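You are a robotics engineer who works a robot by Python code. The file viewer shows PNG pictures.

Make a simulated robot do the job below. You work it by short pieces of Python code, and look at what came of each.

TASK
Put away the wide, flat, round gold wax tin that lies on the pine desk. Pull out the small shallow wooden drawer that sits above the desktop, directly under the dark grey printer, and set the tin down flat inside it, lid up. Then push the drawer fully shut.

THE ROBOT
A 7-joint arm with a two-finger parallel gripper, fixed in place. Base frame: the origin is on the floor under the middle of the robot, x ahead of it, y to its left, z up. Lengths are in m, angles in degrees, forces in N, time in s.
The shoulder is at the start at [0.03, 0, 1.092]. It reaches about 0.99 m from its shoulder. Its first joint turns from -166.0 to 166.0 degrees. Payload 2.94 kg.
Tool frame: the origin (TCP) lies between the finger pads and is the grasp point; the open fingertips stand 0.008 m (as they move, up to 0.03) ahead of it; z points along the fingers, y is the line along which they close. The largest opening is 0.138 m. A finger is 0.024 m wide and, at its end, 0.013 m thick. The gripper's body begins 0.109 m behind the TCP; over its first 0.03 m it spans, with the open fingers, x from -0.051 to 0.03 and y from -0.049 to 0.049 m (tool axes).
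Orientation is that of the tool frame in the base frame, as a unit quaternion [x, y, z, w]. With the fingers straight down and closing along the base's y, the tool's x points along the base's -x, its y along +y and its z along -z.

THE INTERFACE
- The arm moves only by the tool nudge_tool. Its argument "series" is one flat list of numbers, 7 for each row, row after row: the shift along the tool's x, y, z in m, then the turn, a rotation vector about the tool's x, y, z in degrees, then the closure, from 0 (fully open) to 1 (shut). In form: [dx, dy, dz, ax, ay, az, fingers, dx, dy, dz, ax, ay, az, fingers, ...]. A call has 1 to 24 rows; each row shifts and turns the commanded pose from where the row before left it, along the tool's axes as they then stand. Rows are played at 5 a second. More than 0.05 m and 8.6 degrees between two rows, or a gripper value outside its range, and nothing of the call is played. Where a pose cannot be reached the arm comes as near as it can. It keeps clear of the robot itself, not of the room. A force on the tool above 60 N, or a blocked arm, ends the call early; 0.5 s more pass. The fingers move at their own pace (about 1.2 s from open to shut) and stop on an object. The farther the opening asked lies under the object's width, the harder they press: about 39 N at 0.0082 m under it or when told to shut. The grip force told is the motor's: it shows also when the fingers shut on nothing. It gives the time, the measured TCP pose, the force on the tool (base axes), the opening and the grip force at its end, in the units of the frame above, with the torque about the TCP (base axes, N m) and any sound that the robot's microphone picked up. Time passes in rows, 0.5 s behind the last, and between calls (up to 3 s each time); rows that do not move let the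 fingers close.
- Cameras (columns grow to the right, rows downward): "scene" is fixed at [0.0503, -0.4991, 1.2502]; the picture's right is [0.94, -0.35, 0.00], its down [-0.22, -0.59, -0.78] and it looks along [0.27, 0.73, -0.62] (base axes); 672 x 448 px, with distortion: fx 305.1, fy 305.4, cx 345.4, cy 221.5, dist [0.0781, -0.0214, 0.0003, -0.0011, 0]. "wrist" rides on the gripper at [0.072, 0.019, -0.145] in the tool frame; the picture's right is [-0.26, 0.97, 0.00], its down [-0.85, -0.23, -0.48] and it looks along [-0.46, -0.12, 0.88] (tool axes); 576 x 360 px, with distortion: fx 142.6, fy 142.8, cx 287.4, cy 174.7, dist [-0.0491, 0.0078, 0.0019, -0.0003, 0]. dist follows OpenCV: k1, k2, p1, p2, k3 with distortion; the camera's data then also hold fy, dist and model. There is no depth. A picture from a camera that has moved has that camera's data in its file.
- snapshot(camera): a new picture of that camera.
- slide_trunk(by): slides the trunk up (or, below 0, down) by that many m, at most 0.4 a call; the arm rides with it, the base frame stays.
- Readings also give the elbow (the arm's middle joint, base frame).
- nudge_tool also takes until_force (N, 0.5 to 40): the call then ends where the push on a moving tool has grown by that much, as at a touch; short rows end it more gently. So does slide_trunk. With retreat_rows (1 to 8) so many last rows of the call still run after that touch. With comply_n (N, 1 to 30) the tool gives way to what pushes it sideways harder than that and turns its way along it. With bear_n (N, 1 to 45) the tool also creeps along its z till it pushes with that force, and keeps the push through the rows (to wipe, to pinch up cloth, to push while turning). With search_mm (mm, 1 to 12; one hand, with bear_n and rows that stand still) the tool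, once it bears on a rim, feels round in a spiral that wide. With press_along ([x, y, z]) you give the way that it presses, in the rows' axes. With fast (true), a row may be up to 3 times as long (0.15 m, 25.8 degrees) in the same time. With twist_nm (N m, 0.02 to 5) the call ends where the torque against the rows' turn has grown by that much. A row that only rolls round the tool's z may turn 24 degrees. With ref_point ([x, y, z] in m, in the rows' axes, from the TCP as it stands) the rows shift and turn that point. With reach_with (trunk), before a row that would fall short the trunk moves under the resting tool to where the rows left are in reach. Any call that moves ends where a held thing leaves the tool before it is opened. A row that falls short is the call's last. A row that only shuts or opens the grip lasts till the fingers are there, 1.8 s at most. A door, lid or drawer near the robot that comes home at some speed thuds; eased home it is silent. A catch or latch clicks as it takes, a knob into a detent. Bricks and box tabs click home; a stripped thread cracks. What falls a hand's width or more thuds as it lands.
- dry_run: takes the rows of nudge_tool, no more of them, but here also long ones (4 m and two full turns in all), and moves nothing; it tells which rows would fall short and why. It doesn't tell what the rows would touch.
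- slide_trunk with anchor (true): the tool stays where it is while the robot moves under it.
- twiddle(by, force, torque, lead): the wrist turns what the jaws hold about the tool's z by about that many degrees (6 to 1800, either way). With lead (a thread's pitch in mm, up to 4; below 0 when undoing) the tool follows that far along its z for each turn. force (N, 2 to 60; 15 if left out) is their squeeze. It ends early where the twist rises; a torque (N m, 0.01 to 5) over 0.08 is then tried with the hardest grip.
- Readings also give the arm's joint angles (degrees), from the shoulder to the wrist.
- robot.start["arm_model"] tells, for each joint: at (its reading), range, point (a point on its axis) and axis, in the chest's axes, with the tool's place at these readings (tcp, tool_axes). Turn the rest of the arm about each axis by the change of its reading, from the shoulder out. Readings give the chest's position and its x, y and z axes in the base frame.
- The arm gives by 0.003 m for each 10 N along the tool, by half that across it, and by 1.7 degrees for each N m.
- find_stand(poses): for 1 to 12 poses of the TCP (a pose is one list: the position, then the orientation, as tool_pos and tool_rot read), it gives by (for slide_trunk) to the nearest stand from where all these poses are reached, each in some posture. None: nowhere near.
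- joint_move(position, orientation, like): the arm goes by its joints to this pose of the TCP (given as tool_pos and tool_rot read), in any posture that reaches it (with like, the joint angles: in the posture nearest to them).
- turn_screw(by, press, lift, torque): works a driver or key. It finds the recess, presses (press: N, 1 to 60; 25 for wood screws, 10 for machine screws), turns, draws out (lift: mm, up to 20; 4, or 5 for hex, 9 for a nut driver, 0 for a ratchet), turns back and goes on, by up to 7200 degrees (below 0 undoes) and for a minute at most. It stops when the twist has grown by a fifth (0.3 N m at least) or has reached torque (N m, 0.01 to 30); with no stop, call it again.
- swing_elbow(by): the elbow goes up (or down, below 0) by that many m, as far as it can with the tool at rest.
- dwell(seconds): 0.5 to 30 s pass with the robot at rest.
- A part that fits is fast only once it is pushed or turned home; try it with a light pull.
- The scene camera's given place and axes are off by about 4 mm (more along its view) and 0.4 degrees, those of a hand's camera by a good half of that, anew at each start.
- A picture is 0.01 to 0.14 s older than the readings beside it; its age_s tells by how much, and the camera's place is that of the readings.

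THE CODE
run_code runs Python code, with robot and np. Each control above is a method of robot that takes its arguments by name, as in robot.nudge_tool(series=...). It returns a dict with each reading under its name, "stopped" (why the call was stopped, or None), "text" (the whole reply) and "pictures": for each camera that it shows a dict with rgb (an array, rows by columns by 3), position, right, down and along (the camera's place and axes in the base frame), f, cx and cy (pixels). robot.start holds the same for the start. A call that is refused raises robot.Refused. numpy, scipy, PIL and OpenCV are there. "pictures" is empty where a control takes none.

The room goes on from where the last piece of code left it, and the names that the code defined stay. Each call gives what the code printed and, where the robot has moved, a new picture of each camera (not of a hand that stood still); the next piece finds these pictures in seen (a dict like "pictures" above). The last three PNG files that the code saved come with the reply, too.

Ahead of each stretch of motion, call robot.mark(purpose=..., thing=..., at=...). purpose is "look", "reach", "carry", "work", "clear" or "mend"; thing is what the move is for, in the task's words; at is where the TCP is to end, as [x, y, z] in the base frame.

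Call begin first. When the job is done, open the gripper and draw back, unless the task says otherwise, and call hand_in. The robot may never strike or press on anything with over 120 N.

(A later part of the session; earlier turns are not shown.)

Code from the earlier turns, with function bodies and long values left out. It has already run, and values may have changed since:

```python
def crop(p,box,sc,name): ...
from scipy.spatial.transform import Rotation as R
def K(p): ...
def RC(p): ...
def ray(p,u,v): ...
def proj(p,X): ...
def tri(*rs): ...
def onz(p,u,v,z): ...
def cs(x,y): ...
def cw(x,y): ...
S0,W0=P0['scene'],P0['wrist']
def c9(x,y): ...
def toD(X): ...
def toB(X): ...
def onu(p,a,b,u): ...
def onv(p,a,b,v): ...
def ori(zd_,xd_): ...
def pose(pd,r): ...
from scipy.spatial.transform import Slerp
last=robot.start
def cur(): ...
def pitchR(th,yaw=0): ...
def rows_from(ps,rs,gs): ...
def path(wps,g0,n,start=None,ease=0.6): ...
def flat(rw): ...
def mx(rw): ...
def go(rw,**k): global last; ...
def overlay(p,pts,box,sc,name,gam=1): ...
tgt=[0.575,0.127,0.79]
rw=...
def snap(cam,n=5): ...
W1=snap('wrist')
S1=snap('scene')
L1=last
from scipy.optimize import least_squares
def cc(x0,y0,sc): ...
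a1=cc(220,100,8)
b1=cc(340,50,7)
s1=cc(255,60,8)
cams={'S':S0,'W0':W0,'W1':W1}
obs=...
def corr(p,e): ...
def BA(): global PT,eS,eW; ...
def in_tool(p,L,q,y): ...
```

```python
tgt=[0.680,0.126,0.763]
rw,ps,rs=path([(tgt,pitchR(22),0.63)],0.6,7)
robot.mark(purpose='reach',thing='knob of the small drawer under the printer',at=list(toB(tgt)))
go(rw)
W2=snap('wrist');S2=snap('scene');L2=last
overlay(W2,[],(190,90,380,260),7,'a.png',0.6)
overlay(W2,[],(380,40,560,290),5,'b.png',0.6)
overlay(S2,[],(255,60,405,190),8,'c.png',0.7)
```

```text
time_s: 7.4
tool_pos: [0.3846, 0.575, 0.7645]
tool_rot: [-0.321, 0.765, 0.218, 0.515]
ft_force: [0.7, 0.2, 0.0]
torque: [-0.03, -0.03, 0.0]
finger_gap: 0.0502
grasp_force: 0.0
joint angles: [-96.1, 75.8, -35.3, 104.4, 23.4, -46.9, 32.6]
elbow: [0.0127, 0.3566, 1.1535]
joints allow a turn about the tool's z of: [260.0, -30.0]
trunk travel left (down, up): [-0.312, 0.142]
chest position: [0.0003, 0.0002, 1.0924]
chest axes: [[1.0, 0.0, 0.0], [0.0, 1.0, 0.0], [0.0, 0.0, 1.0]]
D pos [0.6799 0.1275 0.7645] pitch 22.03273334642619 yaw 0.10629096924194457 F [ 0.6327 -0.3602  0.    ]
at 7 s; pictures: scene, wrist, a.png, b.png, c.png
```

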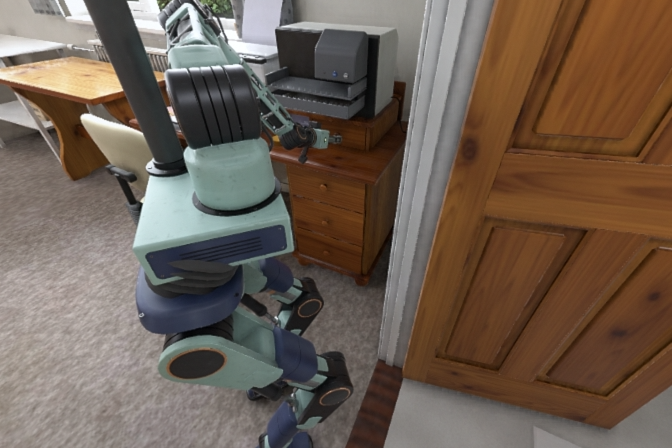

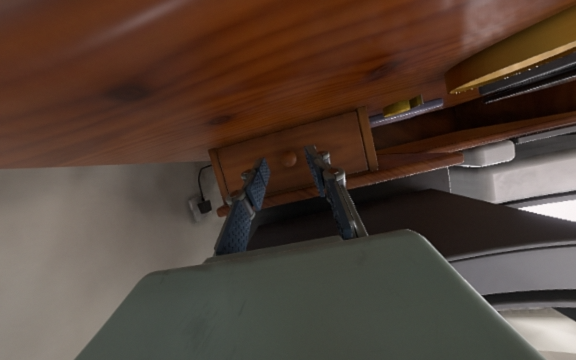

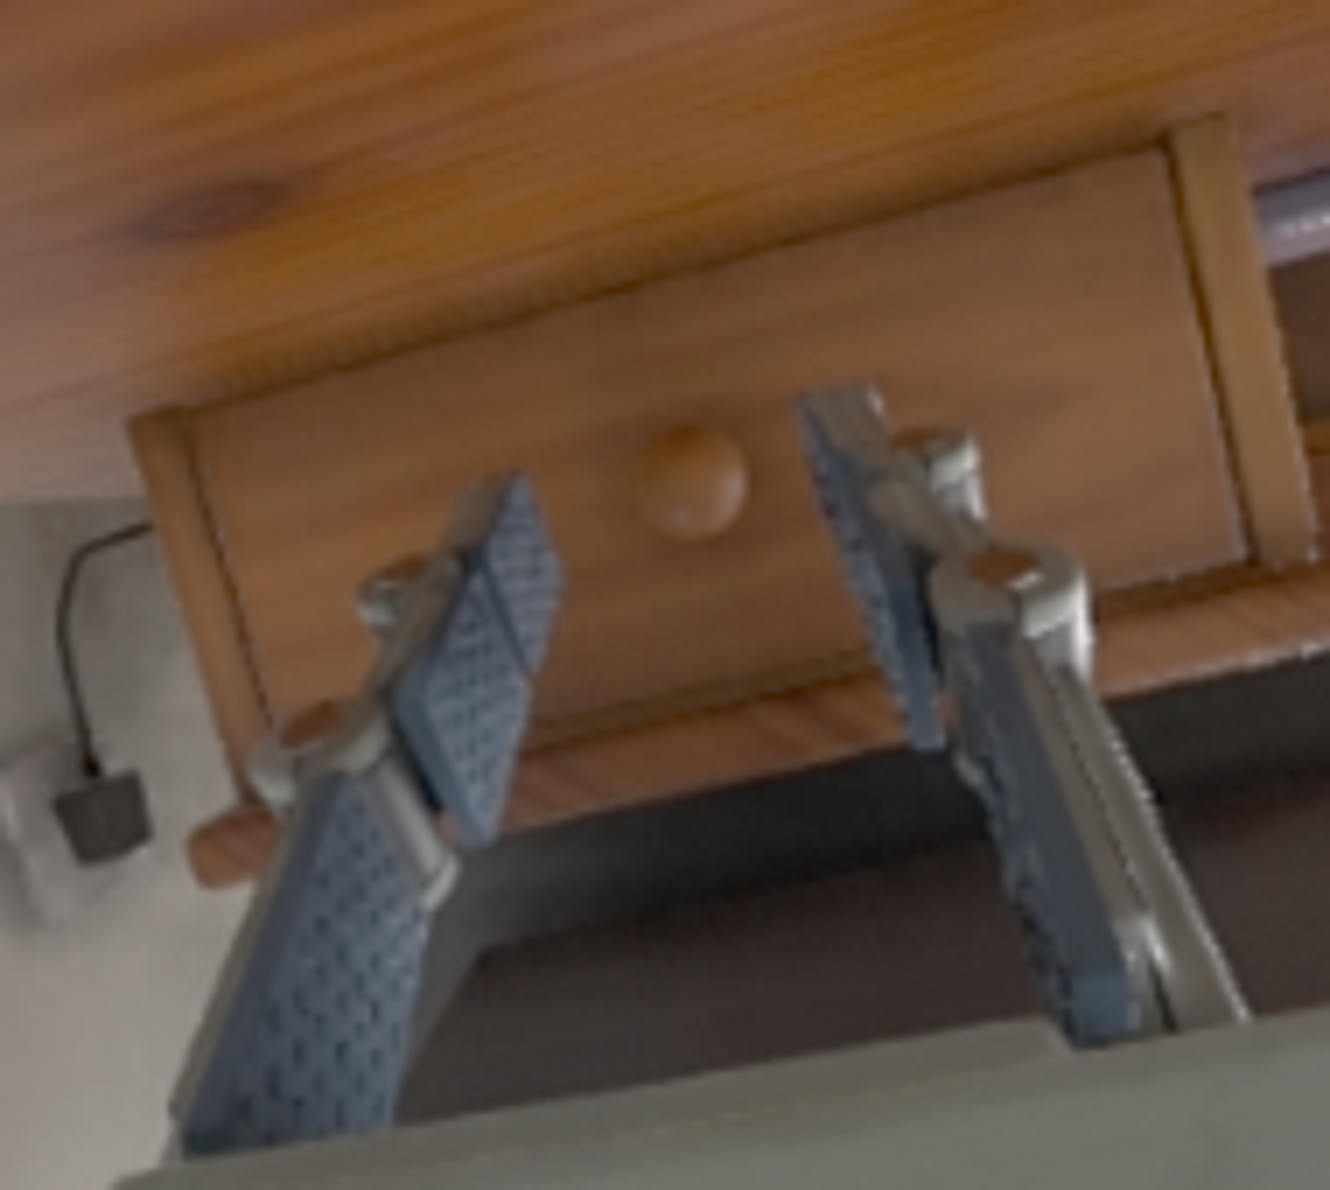

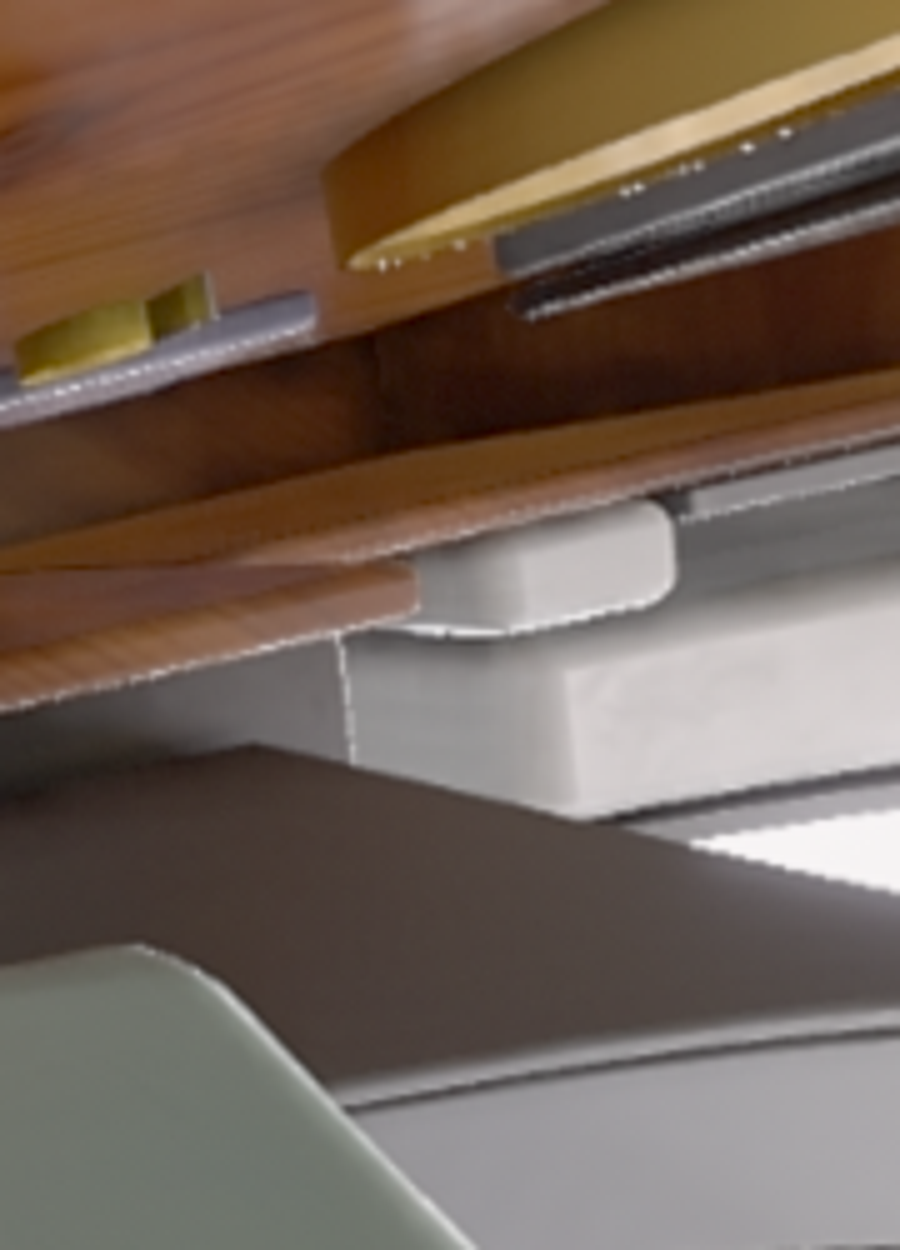

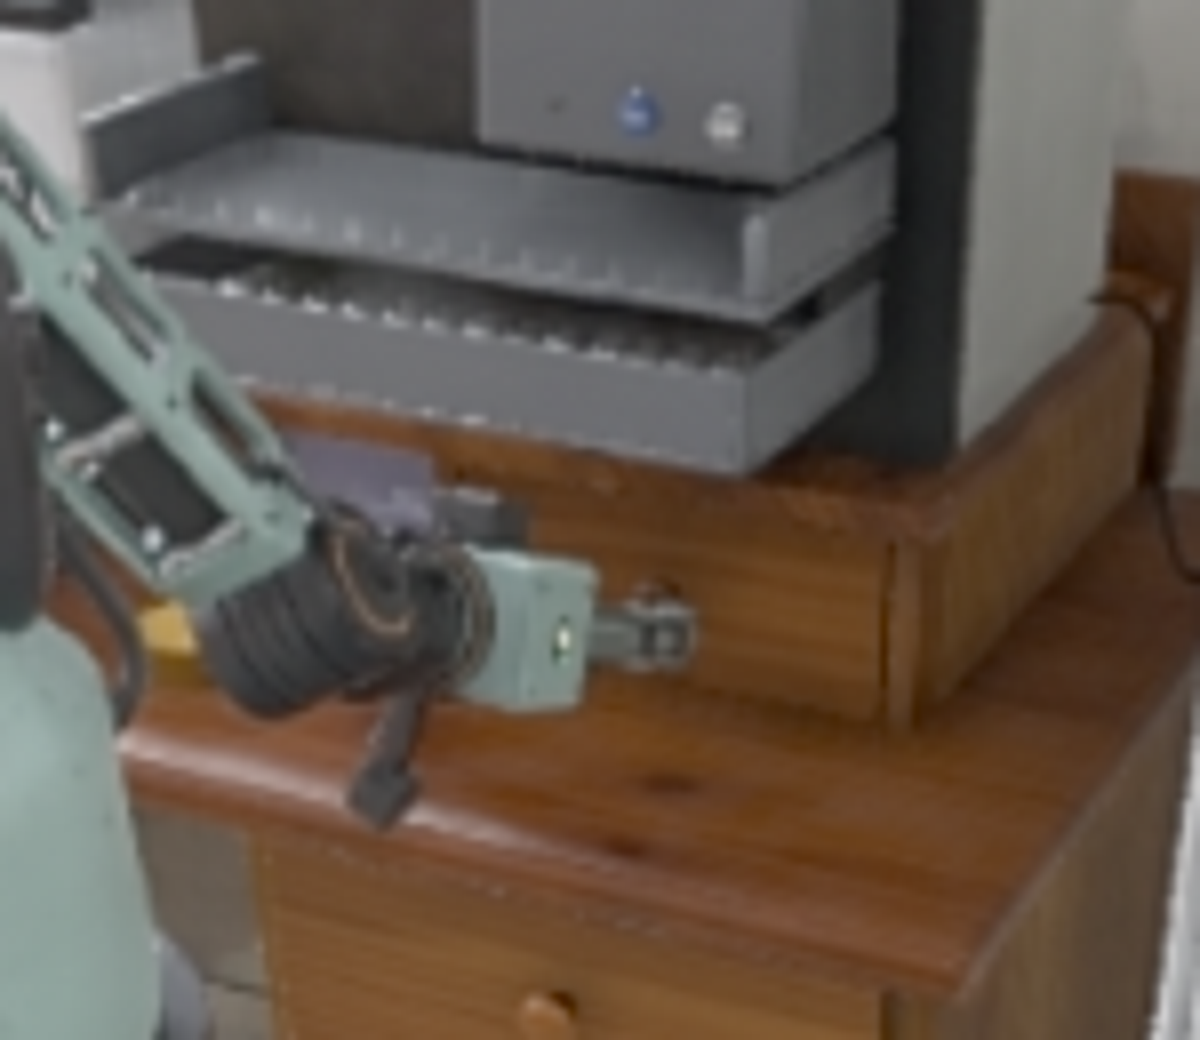

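```python
a2=cc(190,90,7);b2=cc(380,40,5)
cams['W2']=W2
for n,q in [('k2',a2(212,208)),('k3',(127,93)),('k1',(377,73)),('postR',a2(126,420)),('knob',a2(692,482)),('dBR',a2(184,416)),('dBL',a2(1166,141)),('dTL',a2(1254,562)),('shelfL',b2(420,610))]:
    obs[n].append(('W2',q))
obs['postL']=[('W1',a1(986,100)),('W2',a2(1230,112))]
BA()
for p,f,qs in [(W2,a2,[(635,482),(749,482),(692,424),(692,540)]),(W1,a1,[(520,385),(608,385),(564,342),(564,428)])]:
    print([onu(corr(p,eW),*f(*q),PT['knob'][0]) for q in qs])
for q in [(520,470),(564,575)]: print(in_tool(W2,L2,a2(*q),-0.0502/2))
for q in [(797,398)]: print(in_tool(W2,L2,a2(*q),0.0502/2))
```

```text
[-0.0007  0.0011 -0.0026 -0.0012 -0.001  -0.0036] [0.0018 0.0017 0.0032 0.0017 0.0005 0.0011] 0.7611069384275583 3.4415383515540774
k1 [0.6545 0.2278 0.7003]
k2 [0.6537 0.0816 0.7003]
k3 [0.5859 0.0711 0.7004]
blue [0.6719 0.0997 0.9911]
led [0.6769 0.1401 0.989 ]
trayBR [0.6386 0.0352 0.8635]
trayTR [0.6384 0.0354 0.9059]
trayBL [0.6403 0.363  0.8643]
trayTL [0.6383 0.3602 0.9035]
dBR [0.7539 0.0097 0.7034]
dBL [0.7482 0.2436 0.705 ]
dTL [0.7501 0.2439 0.7982]
postR [ 0.7554 -0.0062  0.7004]
knob [0.7369 0.1287 0.7515]
shelfL [0.7447 0.3789 0.8175]
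tin [0.6804 0.3629 0.7192]
postL [0.7532 0.26   0.7018]
[array([0.7369, 0.1168, 0.7479]), array([0.7369, 0.1406, 0.7539]), array([0.7369, 0.1318, 0.739 ]), array([0.7369, 0.1257, 0.763 ])]
[array([0.7369, 0.1157, 0.7486]), array([0.7369, 0.1394, 0.7546]), array([0.7369, 0.1304, 0.7402]), array([0.7369, 0.1248, 0.7631])]
[ 0.0138 -0.0251  0.0266]
[-0.0102 -0.0251  0.0302]
[0.0224 0.0251 0.0002]
at 7 s; pictures: none, as the robot has not moved
```

```python
tgt=[0.7165,0.1275,0.758]
rw,ps,rs=path([(tgt,pitchR(22),0.70)],0.63,5)
robot.mark(purpose='reach',thing='knob of the small drawer under the printer',at=list(toB(tgt)))
go(rw,until_force=5)
if not last['stopped']:
    go([[0,0,0,0,0,0,1.0]])
W3=snap('wrist');S3=snap('scene');L3=last
overlay(W3,[],(190,90,400,260),6,'a.png',0.6)
overlay(S3,[],(255,60,405,190),8,'c.png',0.7)
```

```text
time_s: 9.4
tool_pos: [0.4112, 0.6022, 0.757]
tool_rot: [-0.32, 0.765, 0.217, 0.515]
ft_force: [-0.4, 0.4, 0.5]
torque: [0.05, -0.05, -0.02]
finger_gap: 0.0414
grasp_force: 0.0
joint angles: [-92.7, 77.9, -35.6, 96.7, 22.7, -42.8, 31.3]
elbow: [0.0334, 0.3596, 1.1405]
joints allow a turn about the tool's z of: [260.0, -50.0]
trunk travel left (down, up): [-0.312, 0.142]
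chest position: [0.0003, 0.0002, 1.0924]
chest axes: [[1.0, 0.0, 0.0], [0.0, 1.0, 0.0], [0.0, 0.0, 1.0]]
D pos [0.718  0.1275 0.757 ] pitch 22.044951108458545 yaw -0.05183633437237249 F [0.0059 0.5657 0.5   ]
time_s: 10.1
tool_pos: [0.4114, 0.6008, 0.7574]
tool_rot: [-0.321, 0.765, 0.217, 0.514]
ft_force: [-0.9, 1.1, 0.5]
mean force: [-0.35, 0.77, 0.05]
torque: [-0.03, 0.04, 0.0]
finger_gap: 0.0234
grasp_force: 38.8
joint angles: [-93.4, 78.4, -36.5, 96.6, 22.5, -42.5, 32.6]
elbow: [0.0328, 0.3602, 1.1389]
joints allow a turn about the tool's z of: [260.0, -50.0]
trunk travel left (down, up): [-0.312, 0.142]
chest position: [0.0002, 0.0003, 1.0927]
chest axes: [[1.0, 0.0, 0.0001], [0.0, 1.0, -0.0001], [-0.0001, 0.0001, 1.0]]
D pos [0.7171 0.1264 0.7574] pitch 22.157279509142 yaw 0.051752607824794156 F [0.1562 1.4127 0.5   ]
at 10 s; pictures: scene, wrist, a.png, c.png
```

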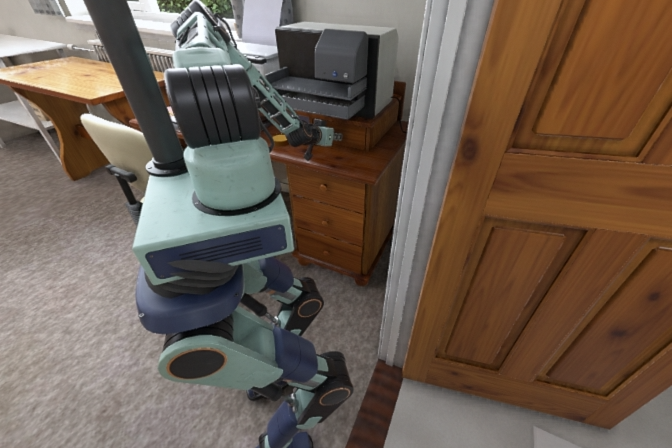

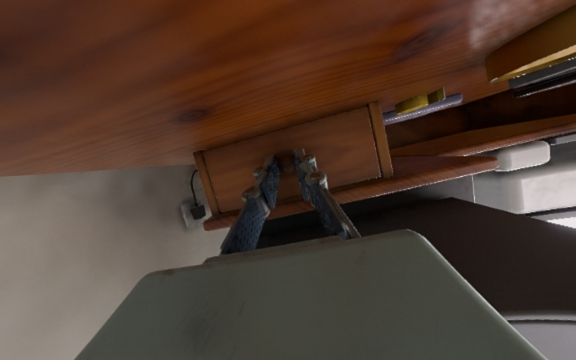

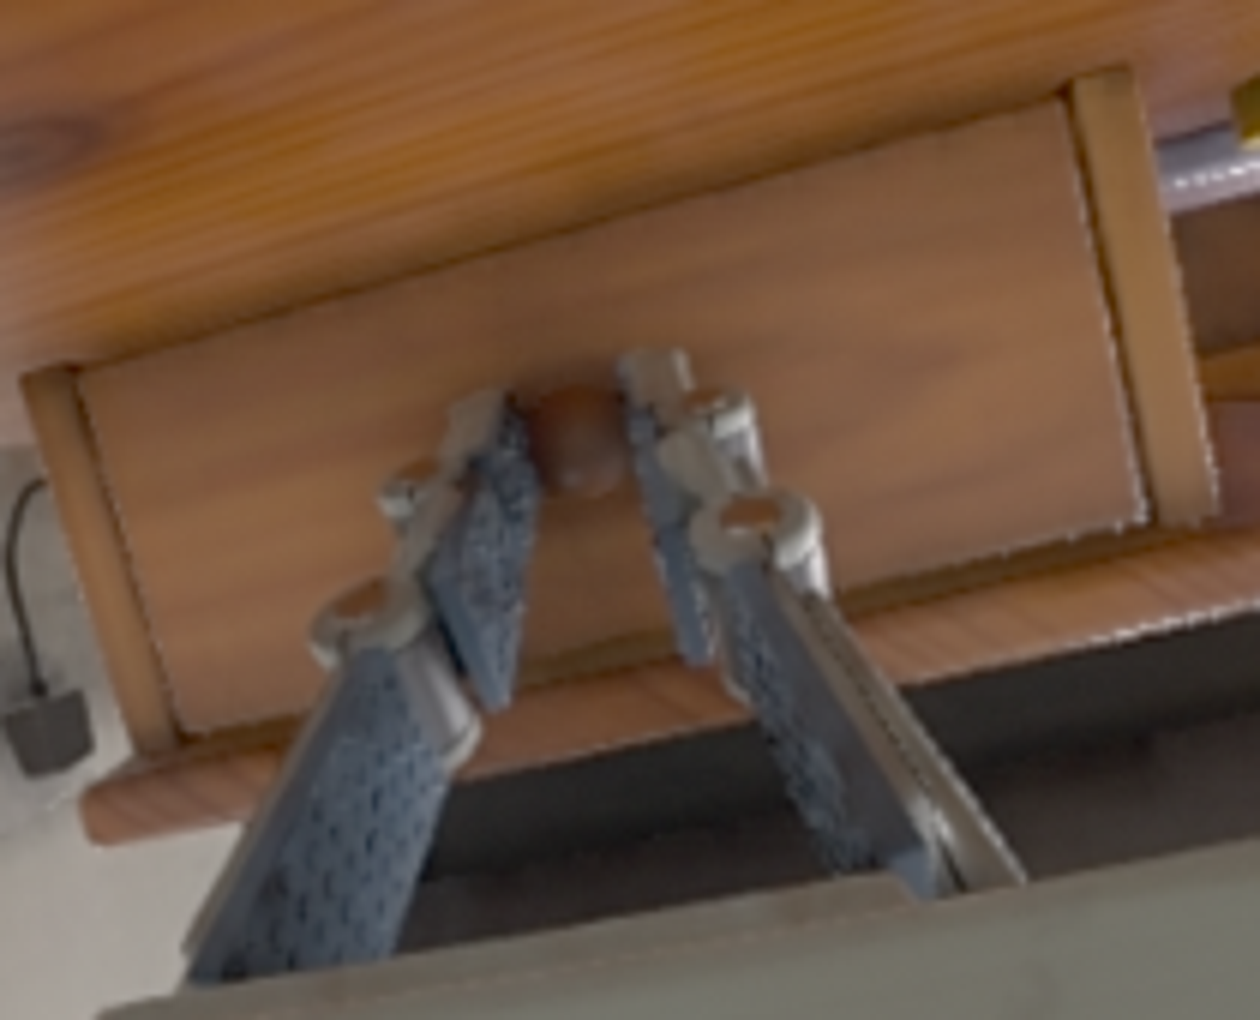

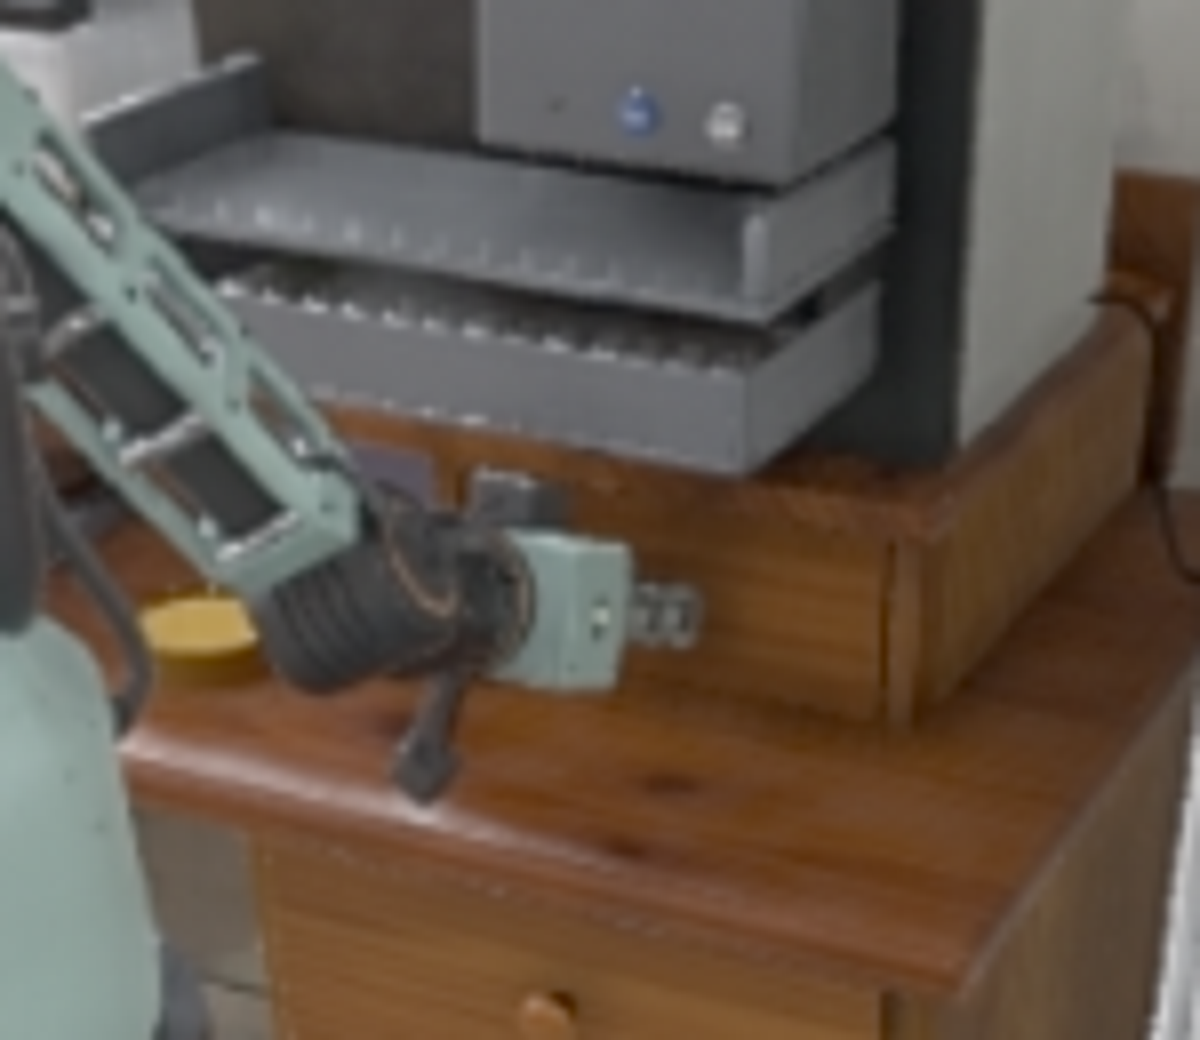

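```python
pk=cur()[0].copy()
tgt=pk+[-0.16,0,0]
rw,ps,rs=path([(tgt,cur()[1],1)],1,14,ease=0.3)
robot.mark(purpose='work',thing='pull out the small drawer under the printer',at=list(toB(tgt)))
go(rw,until_force=14)
W4=snap('wrist');S4=snap('scene');L4=last
overlay(W4,[],(190,90,400,260),6,'a.png',0.6)
overlay(S4,[],(255,60,405,190),8,'c.png',0.7)
```

```text
time_s: 17.0
tool_pos: [0.2972, 0.4887, 0.7573]
tool_rot: [-0.32, 0.764, 0.218, 0.516]
ft_force: [-1.4, 3.2, 0.6]
torque: [0.14, -0.04, 0.14]
finger_gap: 0.0234
grasp_force: 38.8
joint angles: [-105.3, 73.5, -29.4, 123.5, 31.7, -60.3, 34.1]
elbow: [-0.0458, 0.3453, 1.1657]
joints allow a turn about the tool's z of: [250.0, 0.0]
trunk travel left (down, up): [-0.312, 0.142]
chest position: [0.0003, -0.0006, 1.0921]
chest axes: [[1.0, 0.0, 0.0002], [0.0, 1.0, -0.0002], [-0.0002, 0.0002, 1.0]]
D pos [0.5571 0.1296 0.7573] pitch 21.861372559594233 yaw 0.029399037019680517 F [1.3068 3.2392 0.6   ]
at 17 s; pictures: scene, wrist, a.png, c.png
```

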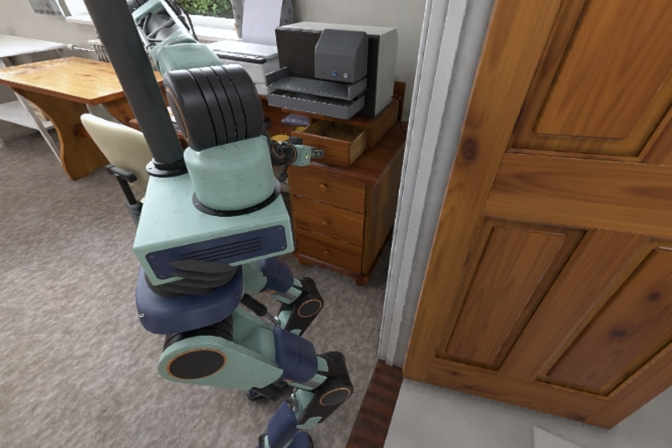

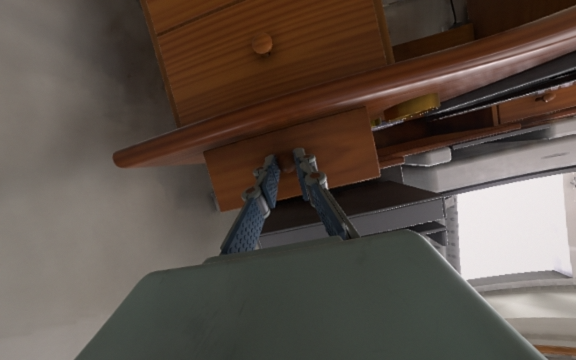

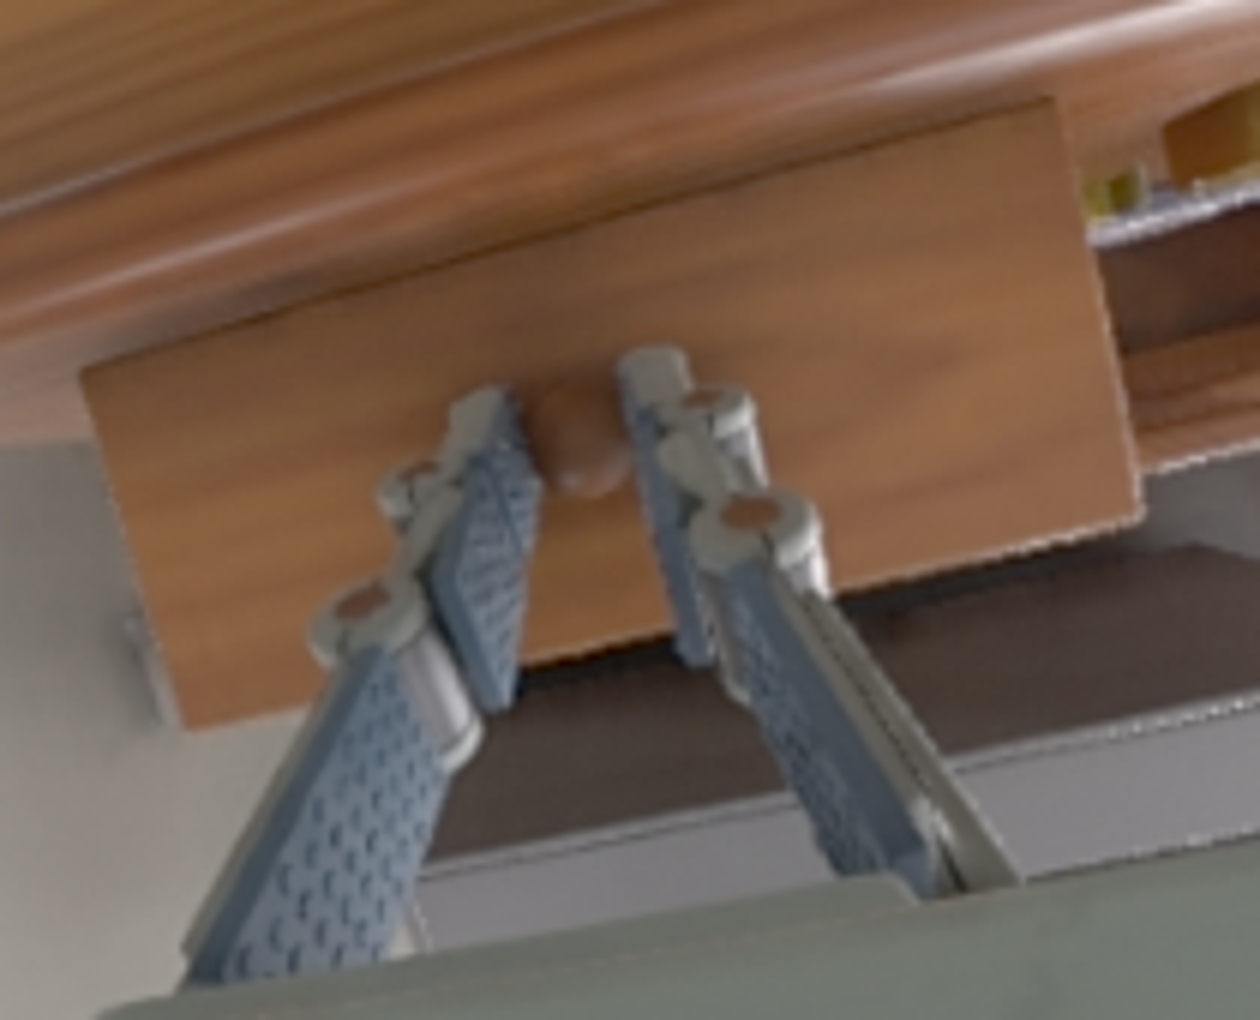

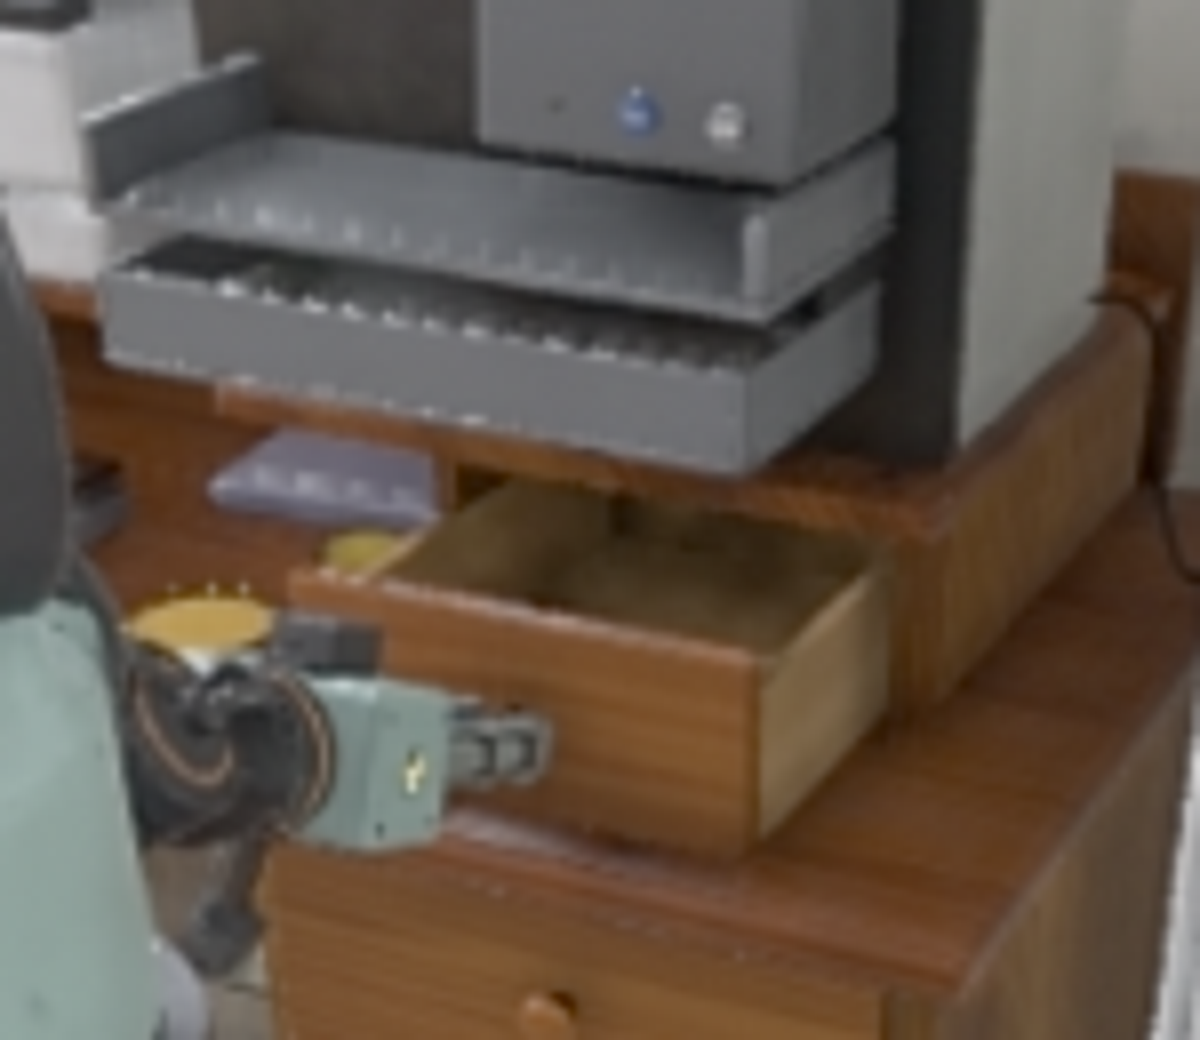

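```python
Sc=corr(S0,eS)
print('back-left floor',onv(Sc,*s1(612,538),0.232),toD(onz(Sc,*s1(612,538),0.715)),toD(onz(Sc,*s1(700,552),0.715)))
print('left wall top',onv(Sc,*s1(380,565),0.238),onv(Sc,*s1(500,490),0.238))
print('right wall top',onv(Sc,*s1(765,680),0.012),onv(Sc,*s1(880,570),0.012),'bottom',onv(Sc,*s1(762,835),0.012),onv(Sc,*s1(885,715),0.012))
print('front',onu(Sc,*s1(290,575),0.592),onu(Sc,*s1(748,663),0.592),onu(Sc,*s1(745,858),0.592))
S4=snap('scene',12)
overlay(S4,[],(285,105,375,175),13,'c.png',0.5)
```

```text
back-left floor [0.8983 0.232  0.7091] [0.8849 0.2252 0.715 ] [0.8874 0.1717 0.715 ]
left wall top [0.6602 0.238  0.7801] [0.7825 0.238  0.775 ]
right wall top [0.6081 0.012  0.7863] [0.7474 0.012  0.7839] bottom [0.6069 0.012  0.7113] [0.764  0.012  0.7023]
front [0.592  0.2438 0.7994] [0.592  0.0132 0.8006] [0.592  0.014  0.7064]
at 17 s; pictures: c.png
```

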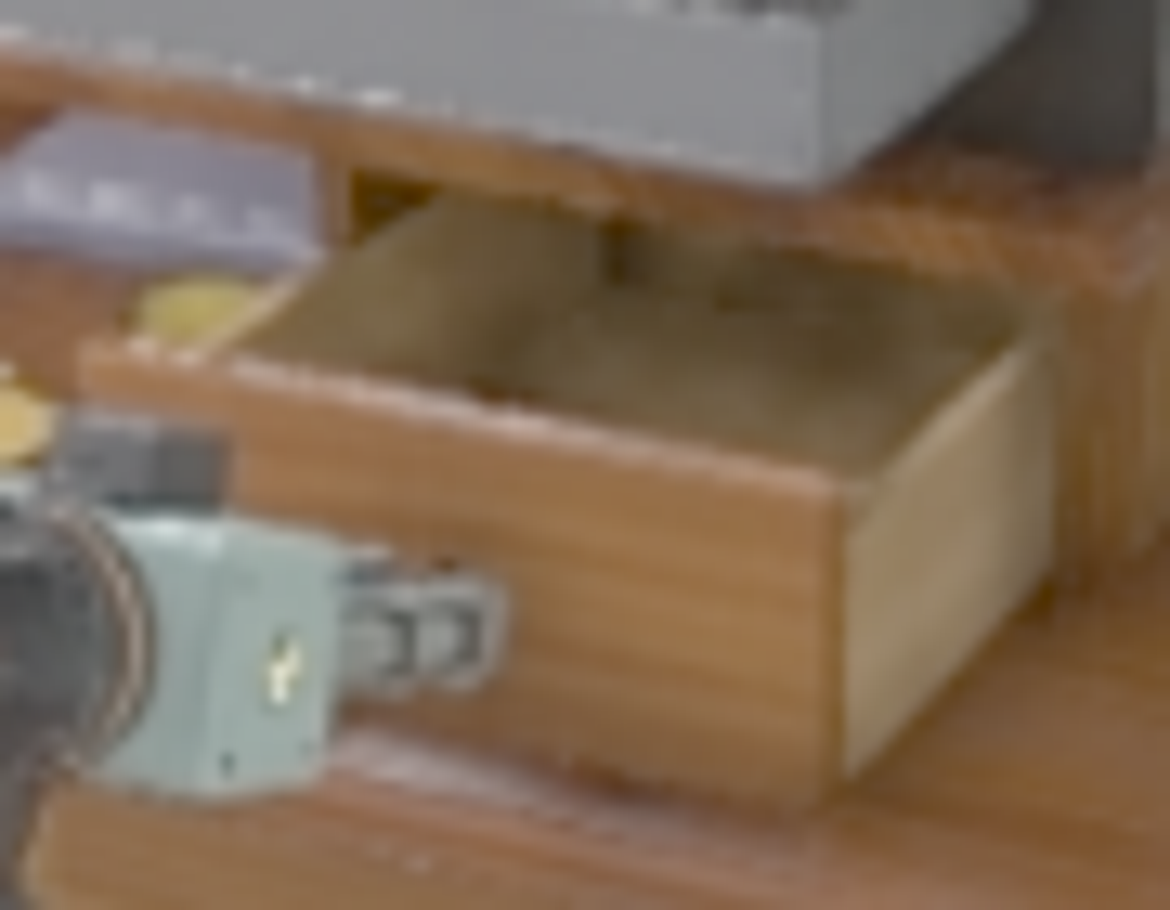

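```python
tgt=cur()[0]+[-0.075,0.002,0]
rw,ps,rs=path([(tgt,cur()[1],1)],1,12,ease=0.3)
robot.mark(purpose='work',thing='pull out the small drawer under the printer',at=list(toB(tgt)))
go(rw,until_force=6)
W5=snap('wrist');S5=snap('scene');L5=last
overlay(W5,[],(190,90,400,260),6,'a.png',0.6)
overlay(S5,[],(255,60,405,190),8,'c.png',0.7)
```

```text
time_s: 20.4
tool_pos: [0.2451, 0.4344, 0.756]
tool_rot: [-0.321, 0.764, 0.218, 0.516]
ft_force: [-2.0, 1.6, -0.6]
torque: [0.1, -0.01, 0.09]
finger_gap: 0.0234
grasp_force: 38.7
joint angles: [-104.5, 70.8, -18.8, 132.7, 38.3, -71.4, 30.3]
elbow: [-0.0449, 0.3428, 1.1806]
joints allow a turn about the tool's z of: [250.0, 0.0]
trunk travel left (down, up): [-0.312, 0.142]
chest position: [0.0002, -0.0008, 1.0923]
chest axes: [[1.0, 0.0, 0.0002], [0.0, 1.0, 0.0], [-0.0002, 0.0, 1.0]]
D pos [0.4819 0.1288 0.756 ] pitch 21.886198982040348 yaw 0.09317079856345184 F [-0.2562  2.5484 -0.6   ]
at 20 s; pictures: scene, wrist, a.png, c.png
```

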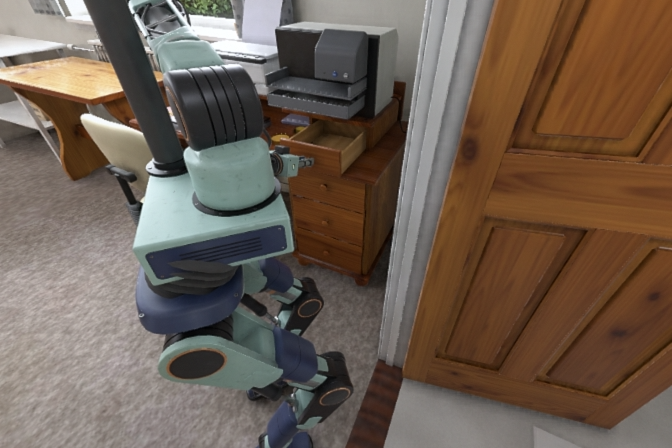

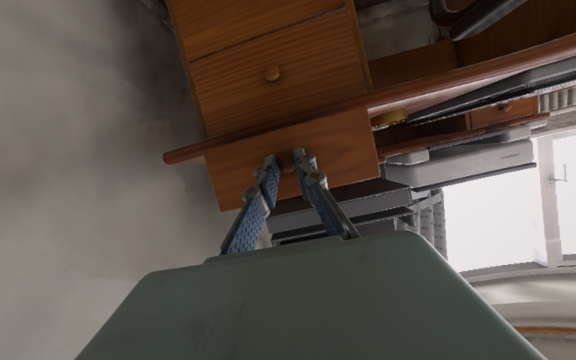

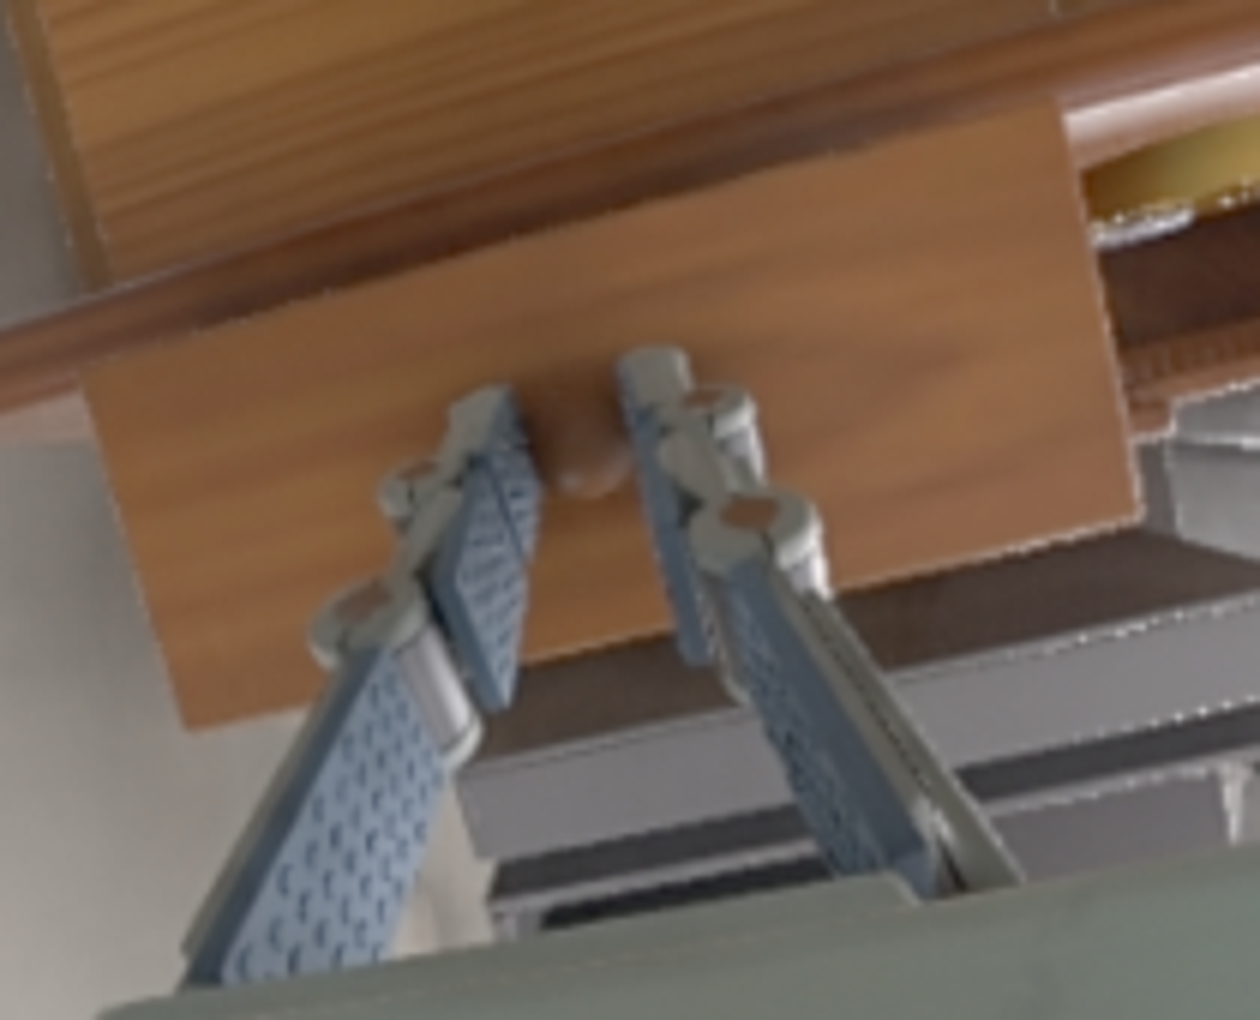

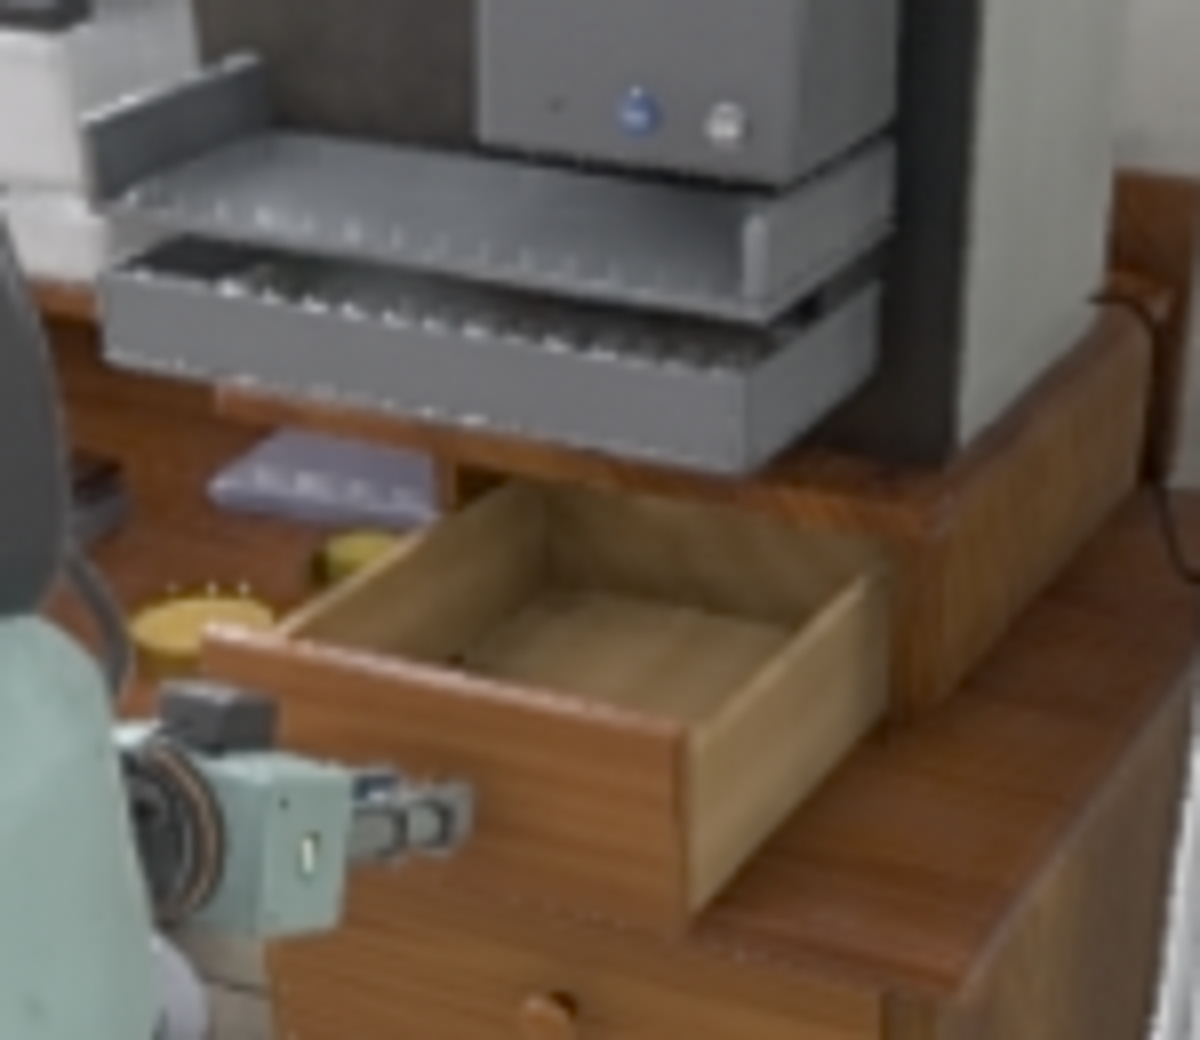

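```python
W0c=corr(W0,eW);W1c=corr(W1,eW)
print('caster',toD(onz(W0c,317,50,0.03)),'seat',toD(onz(W0c,368,22,0.48)),'arm',toD(onz(W0c,353,25,0.65)))
for z in (0.8,0.9,1.0): print('chair back',toD(onz(Sc,82,115,z)),toD(onz(Sc,140,132,z)))
print('keyboard',[toD(onz(W1c,*b1(*q),0.702)) for q in [(615,335),(790,225),(1045,130)]])
print('dark thing',toD(onz(Sc,*s1(455,660),0.72)))
rim=np.array([toD(onz(W0c,*cw(*q),0.723))[:2] for q in [(668,83),(720,135),(690,220),(610,278),(558,210),(590,125)]])
o=least_squares(lambda x:np.linalg.norm(rim-x[:2],axis=1)-x[2],[0.68,0.36,0.04]);print(o.x,o.fun)
def ring(c,r,z,n=36):
    t=np.linspace(0,2*np.pi,n,endpoint=False);return toB(np.c_[c[0]+r*np.cos(t),c[1]+r*np.sin(t),np.full(n,z)])
overlay(W1c,np.r_[ring(o.x,o.x[2],0.723),ring(o.x,o.x[2],0.701)],(370,50,470,120),10,'a.png',0.6)
r5=cur()[1];t5=np.array(last['tool_pos'])
pts=[[0,0,0],[0.072,0.019,-0.145]]+[[x,y,z] for x in(-0.03,0.03) for y in(-.049,.049) for z in (-0.113,-0.18)]+[[-0.051,y,z] for y in(-.025,.025) for z in (-0.125,-0.16)]
overlay(corr(S5,eS),t5+r5.apply(pts),(255,125,330,200),12,'b.png',0.7)
r2=R.from_quat(L2['tool_rot'])
overlay(corr(S2,eS),np.array(L2['tool_pos'])+r2.apply(pts),(280,105,355,180),12,'c.png',0.7)
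wps=[([0.458,0.131,0.79],pitchR(28),0.62),([0.47,0.26,0.835],pitchR(42),0.4),([0.565,0.36,0.81],pitchR(49),0.2)]
rw,ps,rs=path(wps,0.65,16);print(mx(rw),robot.dry_run(series=flat(rw))['text']);print(ps)
```

```text
caster [0.4939 0.4393 0.03  ] seat [0.5861 0.4518 0.48  ] arm [0.5269 0.3383 0.65  ]
chair back [0.3705 1.0277 0.8   ] [0.3523 0.7073 0.8   ]
chair back [0.2165 0.7143 0.9   ] [0.2023 0.4649 0.9   ]
chair back [0.0624 0.4009 1.    ] [0.0523 0.2226 1.    ]
keyboard [array([0.8211, 0.5027, 0.702 ]), array([0.7307, 0.4752, 0.702 ]), array([0.7041, 0.5093, 0.702 ])]
dark thing [0.6966 0.2217 0.72  ]
[0.6782 0.3606 0.0405] [-0.0007  0.0008 -0.0008  0.0007 -0.0007  0.0008]
(np.float64(0.037921031305182824), np.float64(3.2243352277346946)) every row is in reach
[[0.4819 0.1288 0.756 ]
 [0.4755 0.1289 0.7638]
 [0.4679 0.1293 0.773 ]
 [0.4601 0.1302 0.7839]
 [0.458  0.1324 0.7939]
 [0.4587 0.1442 0.8048]
 [0.4603 0.1692 0.8165]
 [0.4632 0.2046 0.827 ]
 [0.4672 0.2417 0.8338]
 [0.4727 0.2699 0.8349]
 [0.4851 0.2931 0.8334]
 [0.5021 0.3127 0.8303]
 [0.5195 0.3283 0.8261]
 [0.535  0.3401 0.8215]
 [0.5474 0.3487 0.8172]
 [0.557  0.355  0.8134]
 [0.565  0.36   0.81  ]]
at 20 s; pictures: scene, wrist, a.png, b.png, c.png
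```

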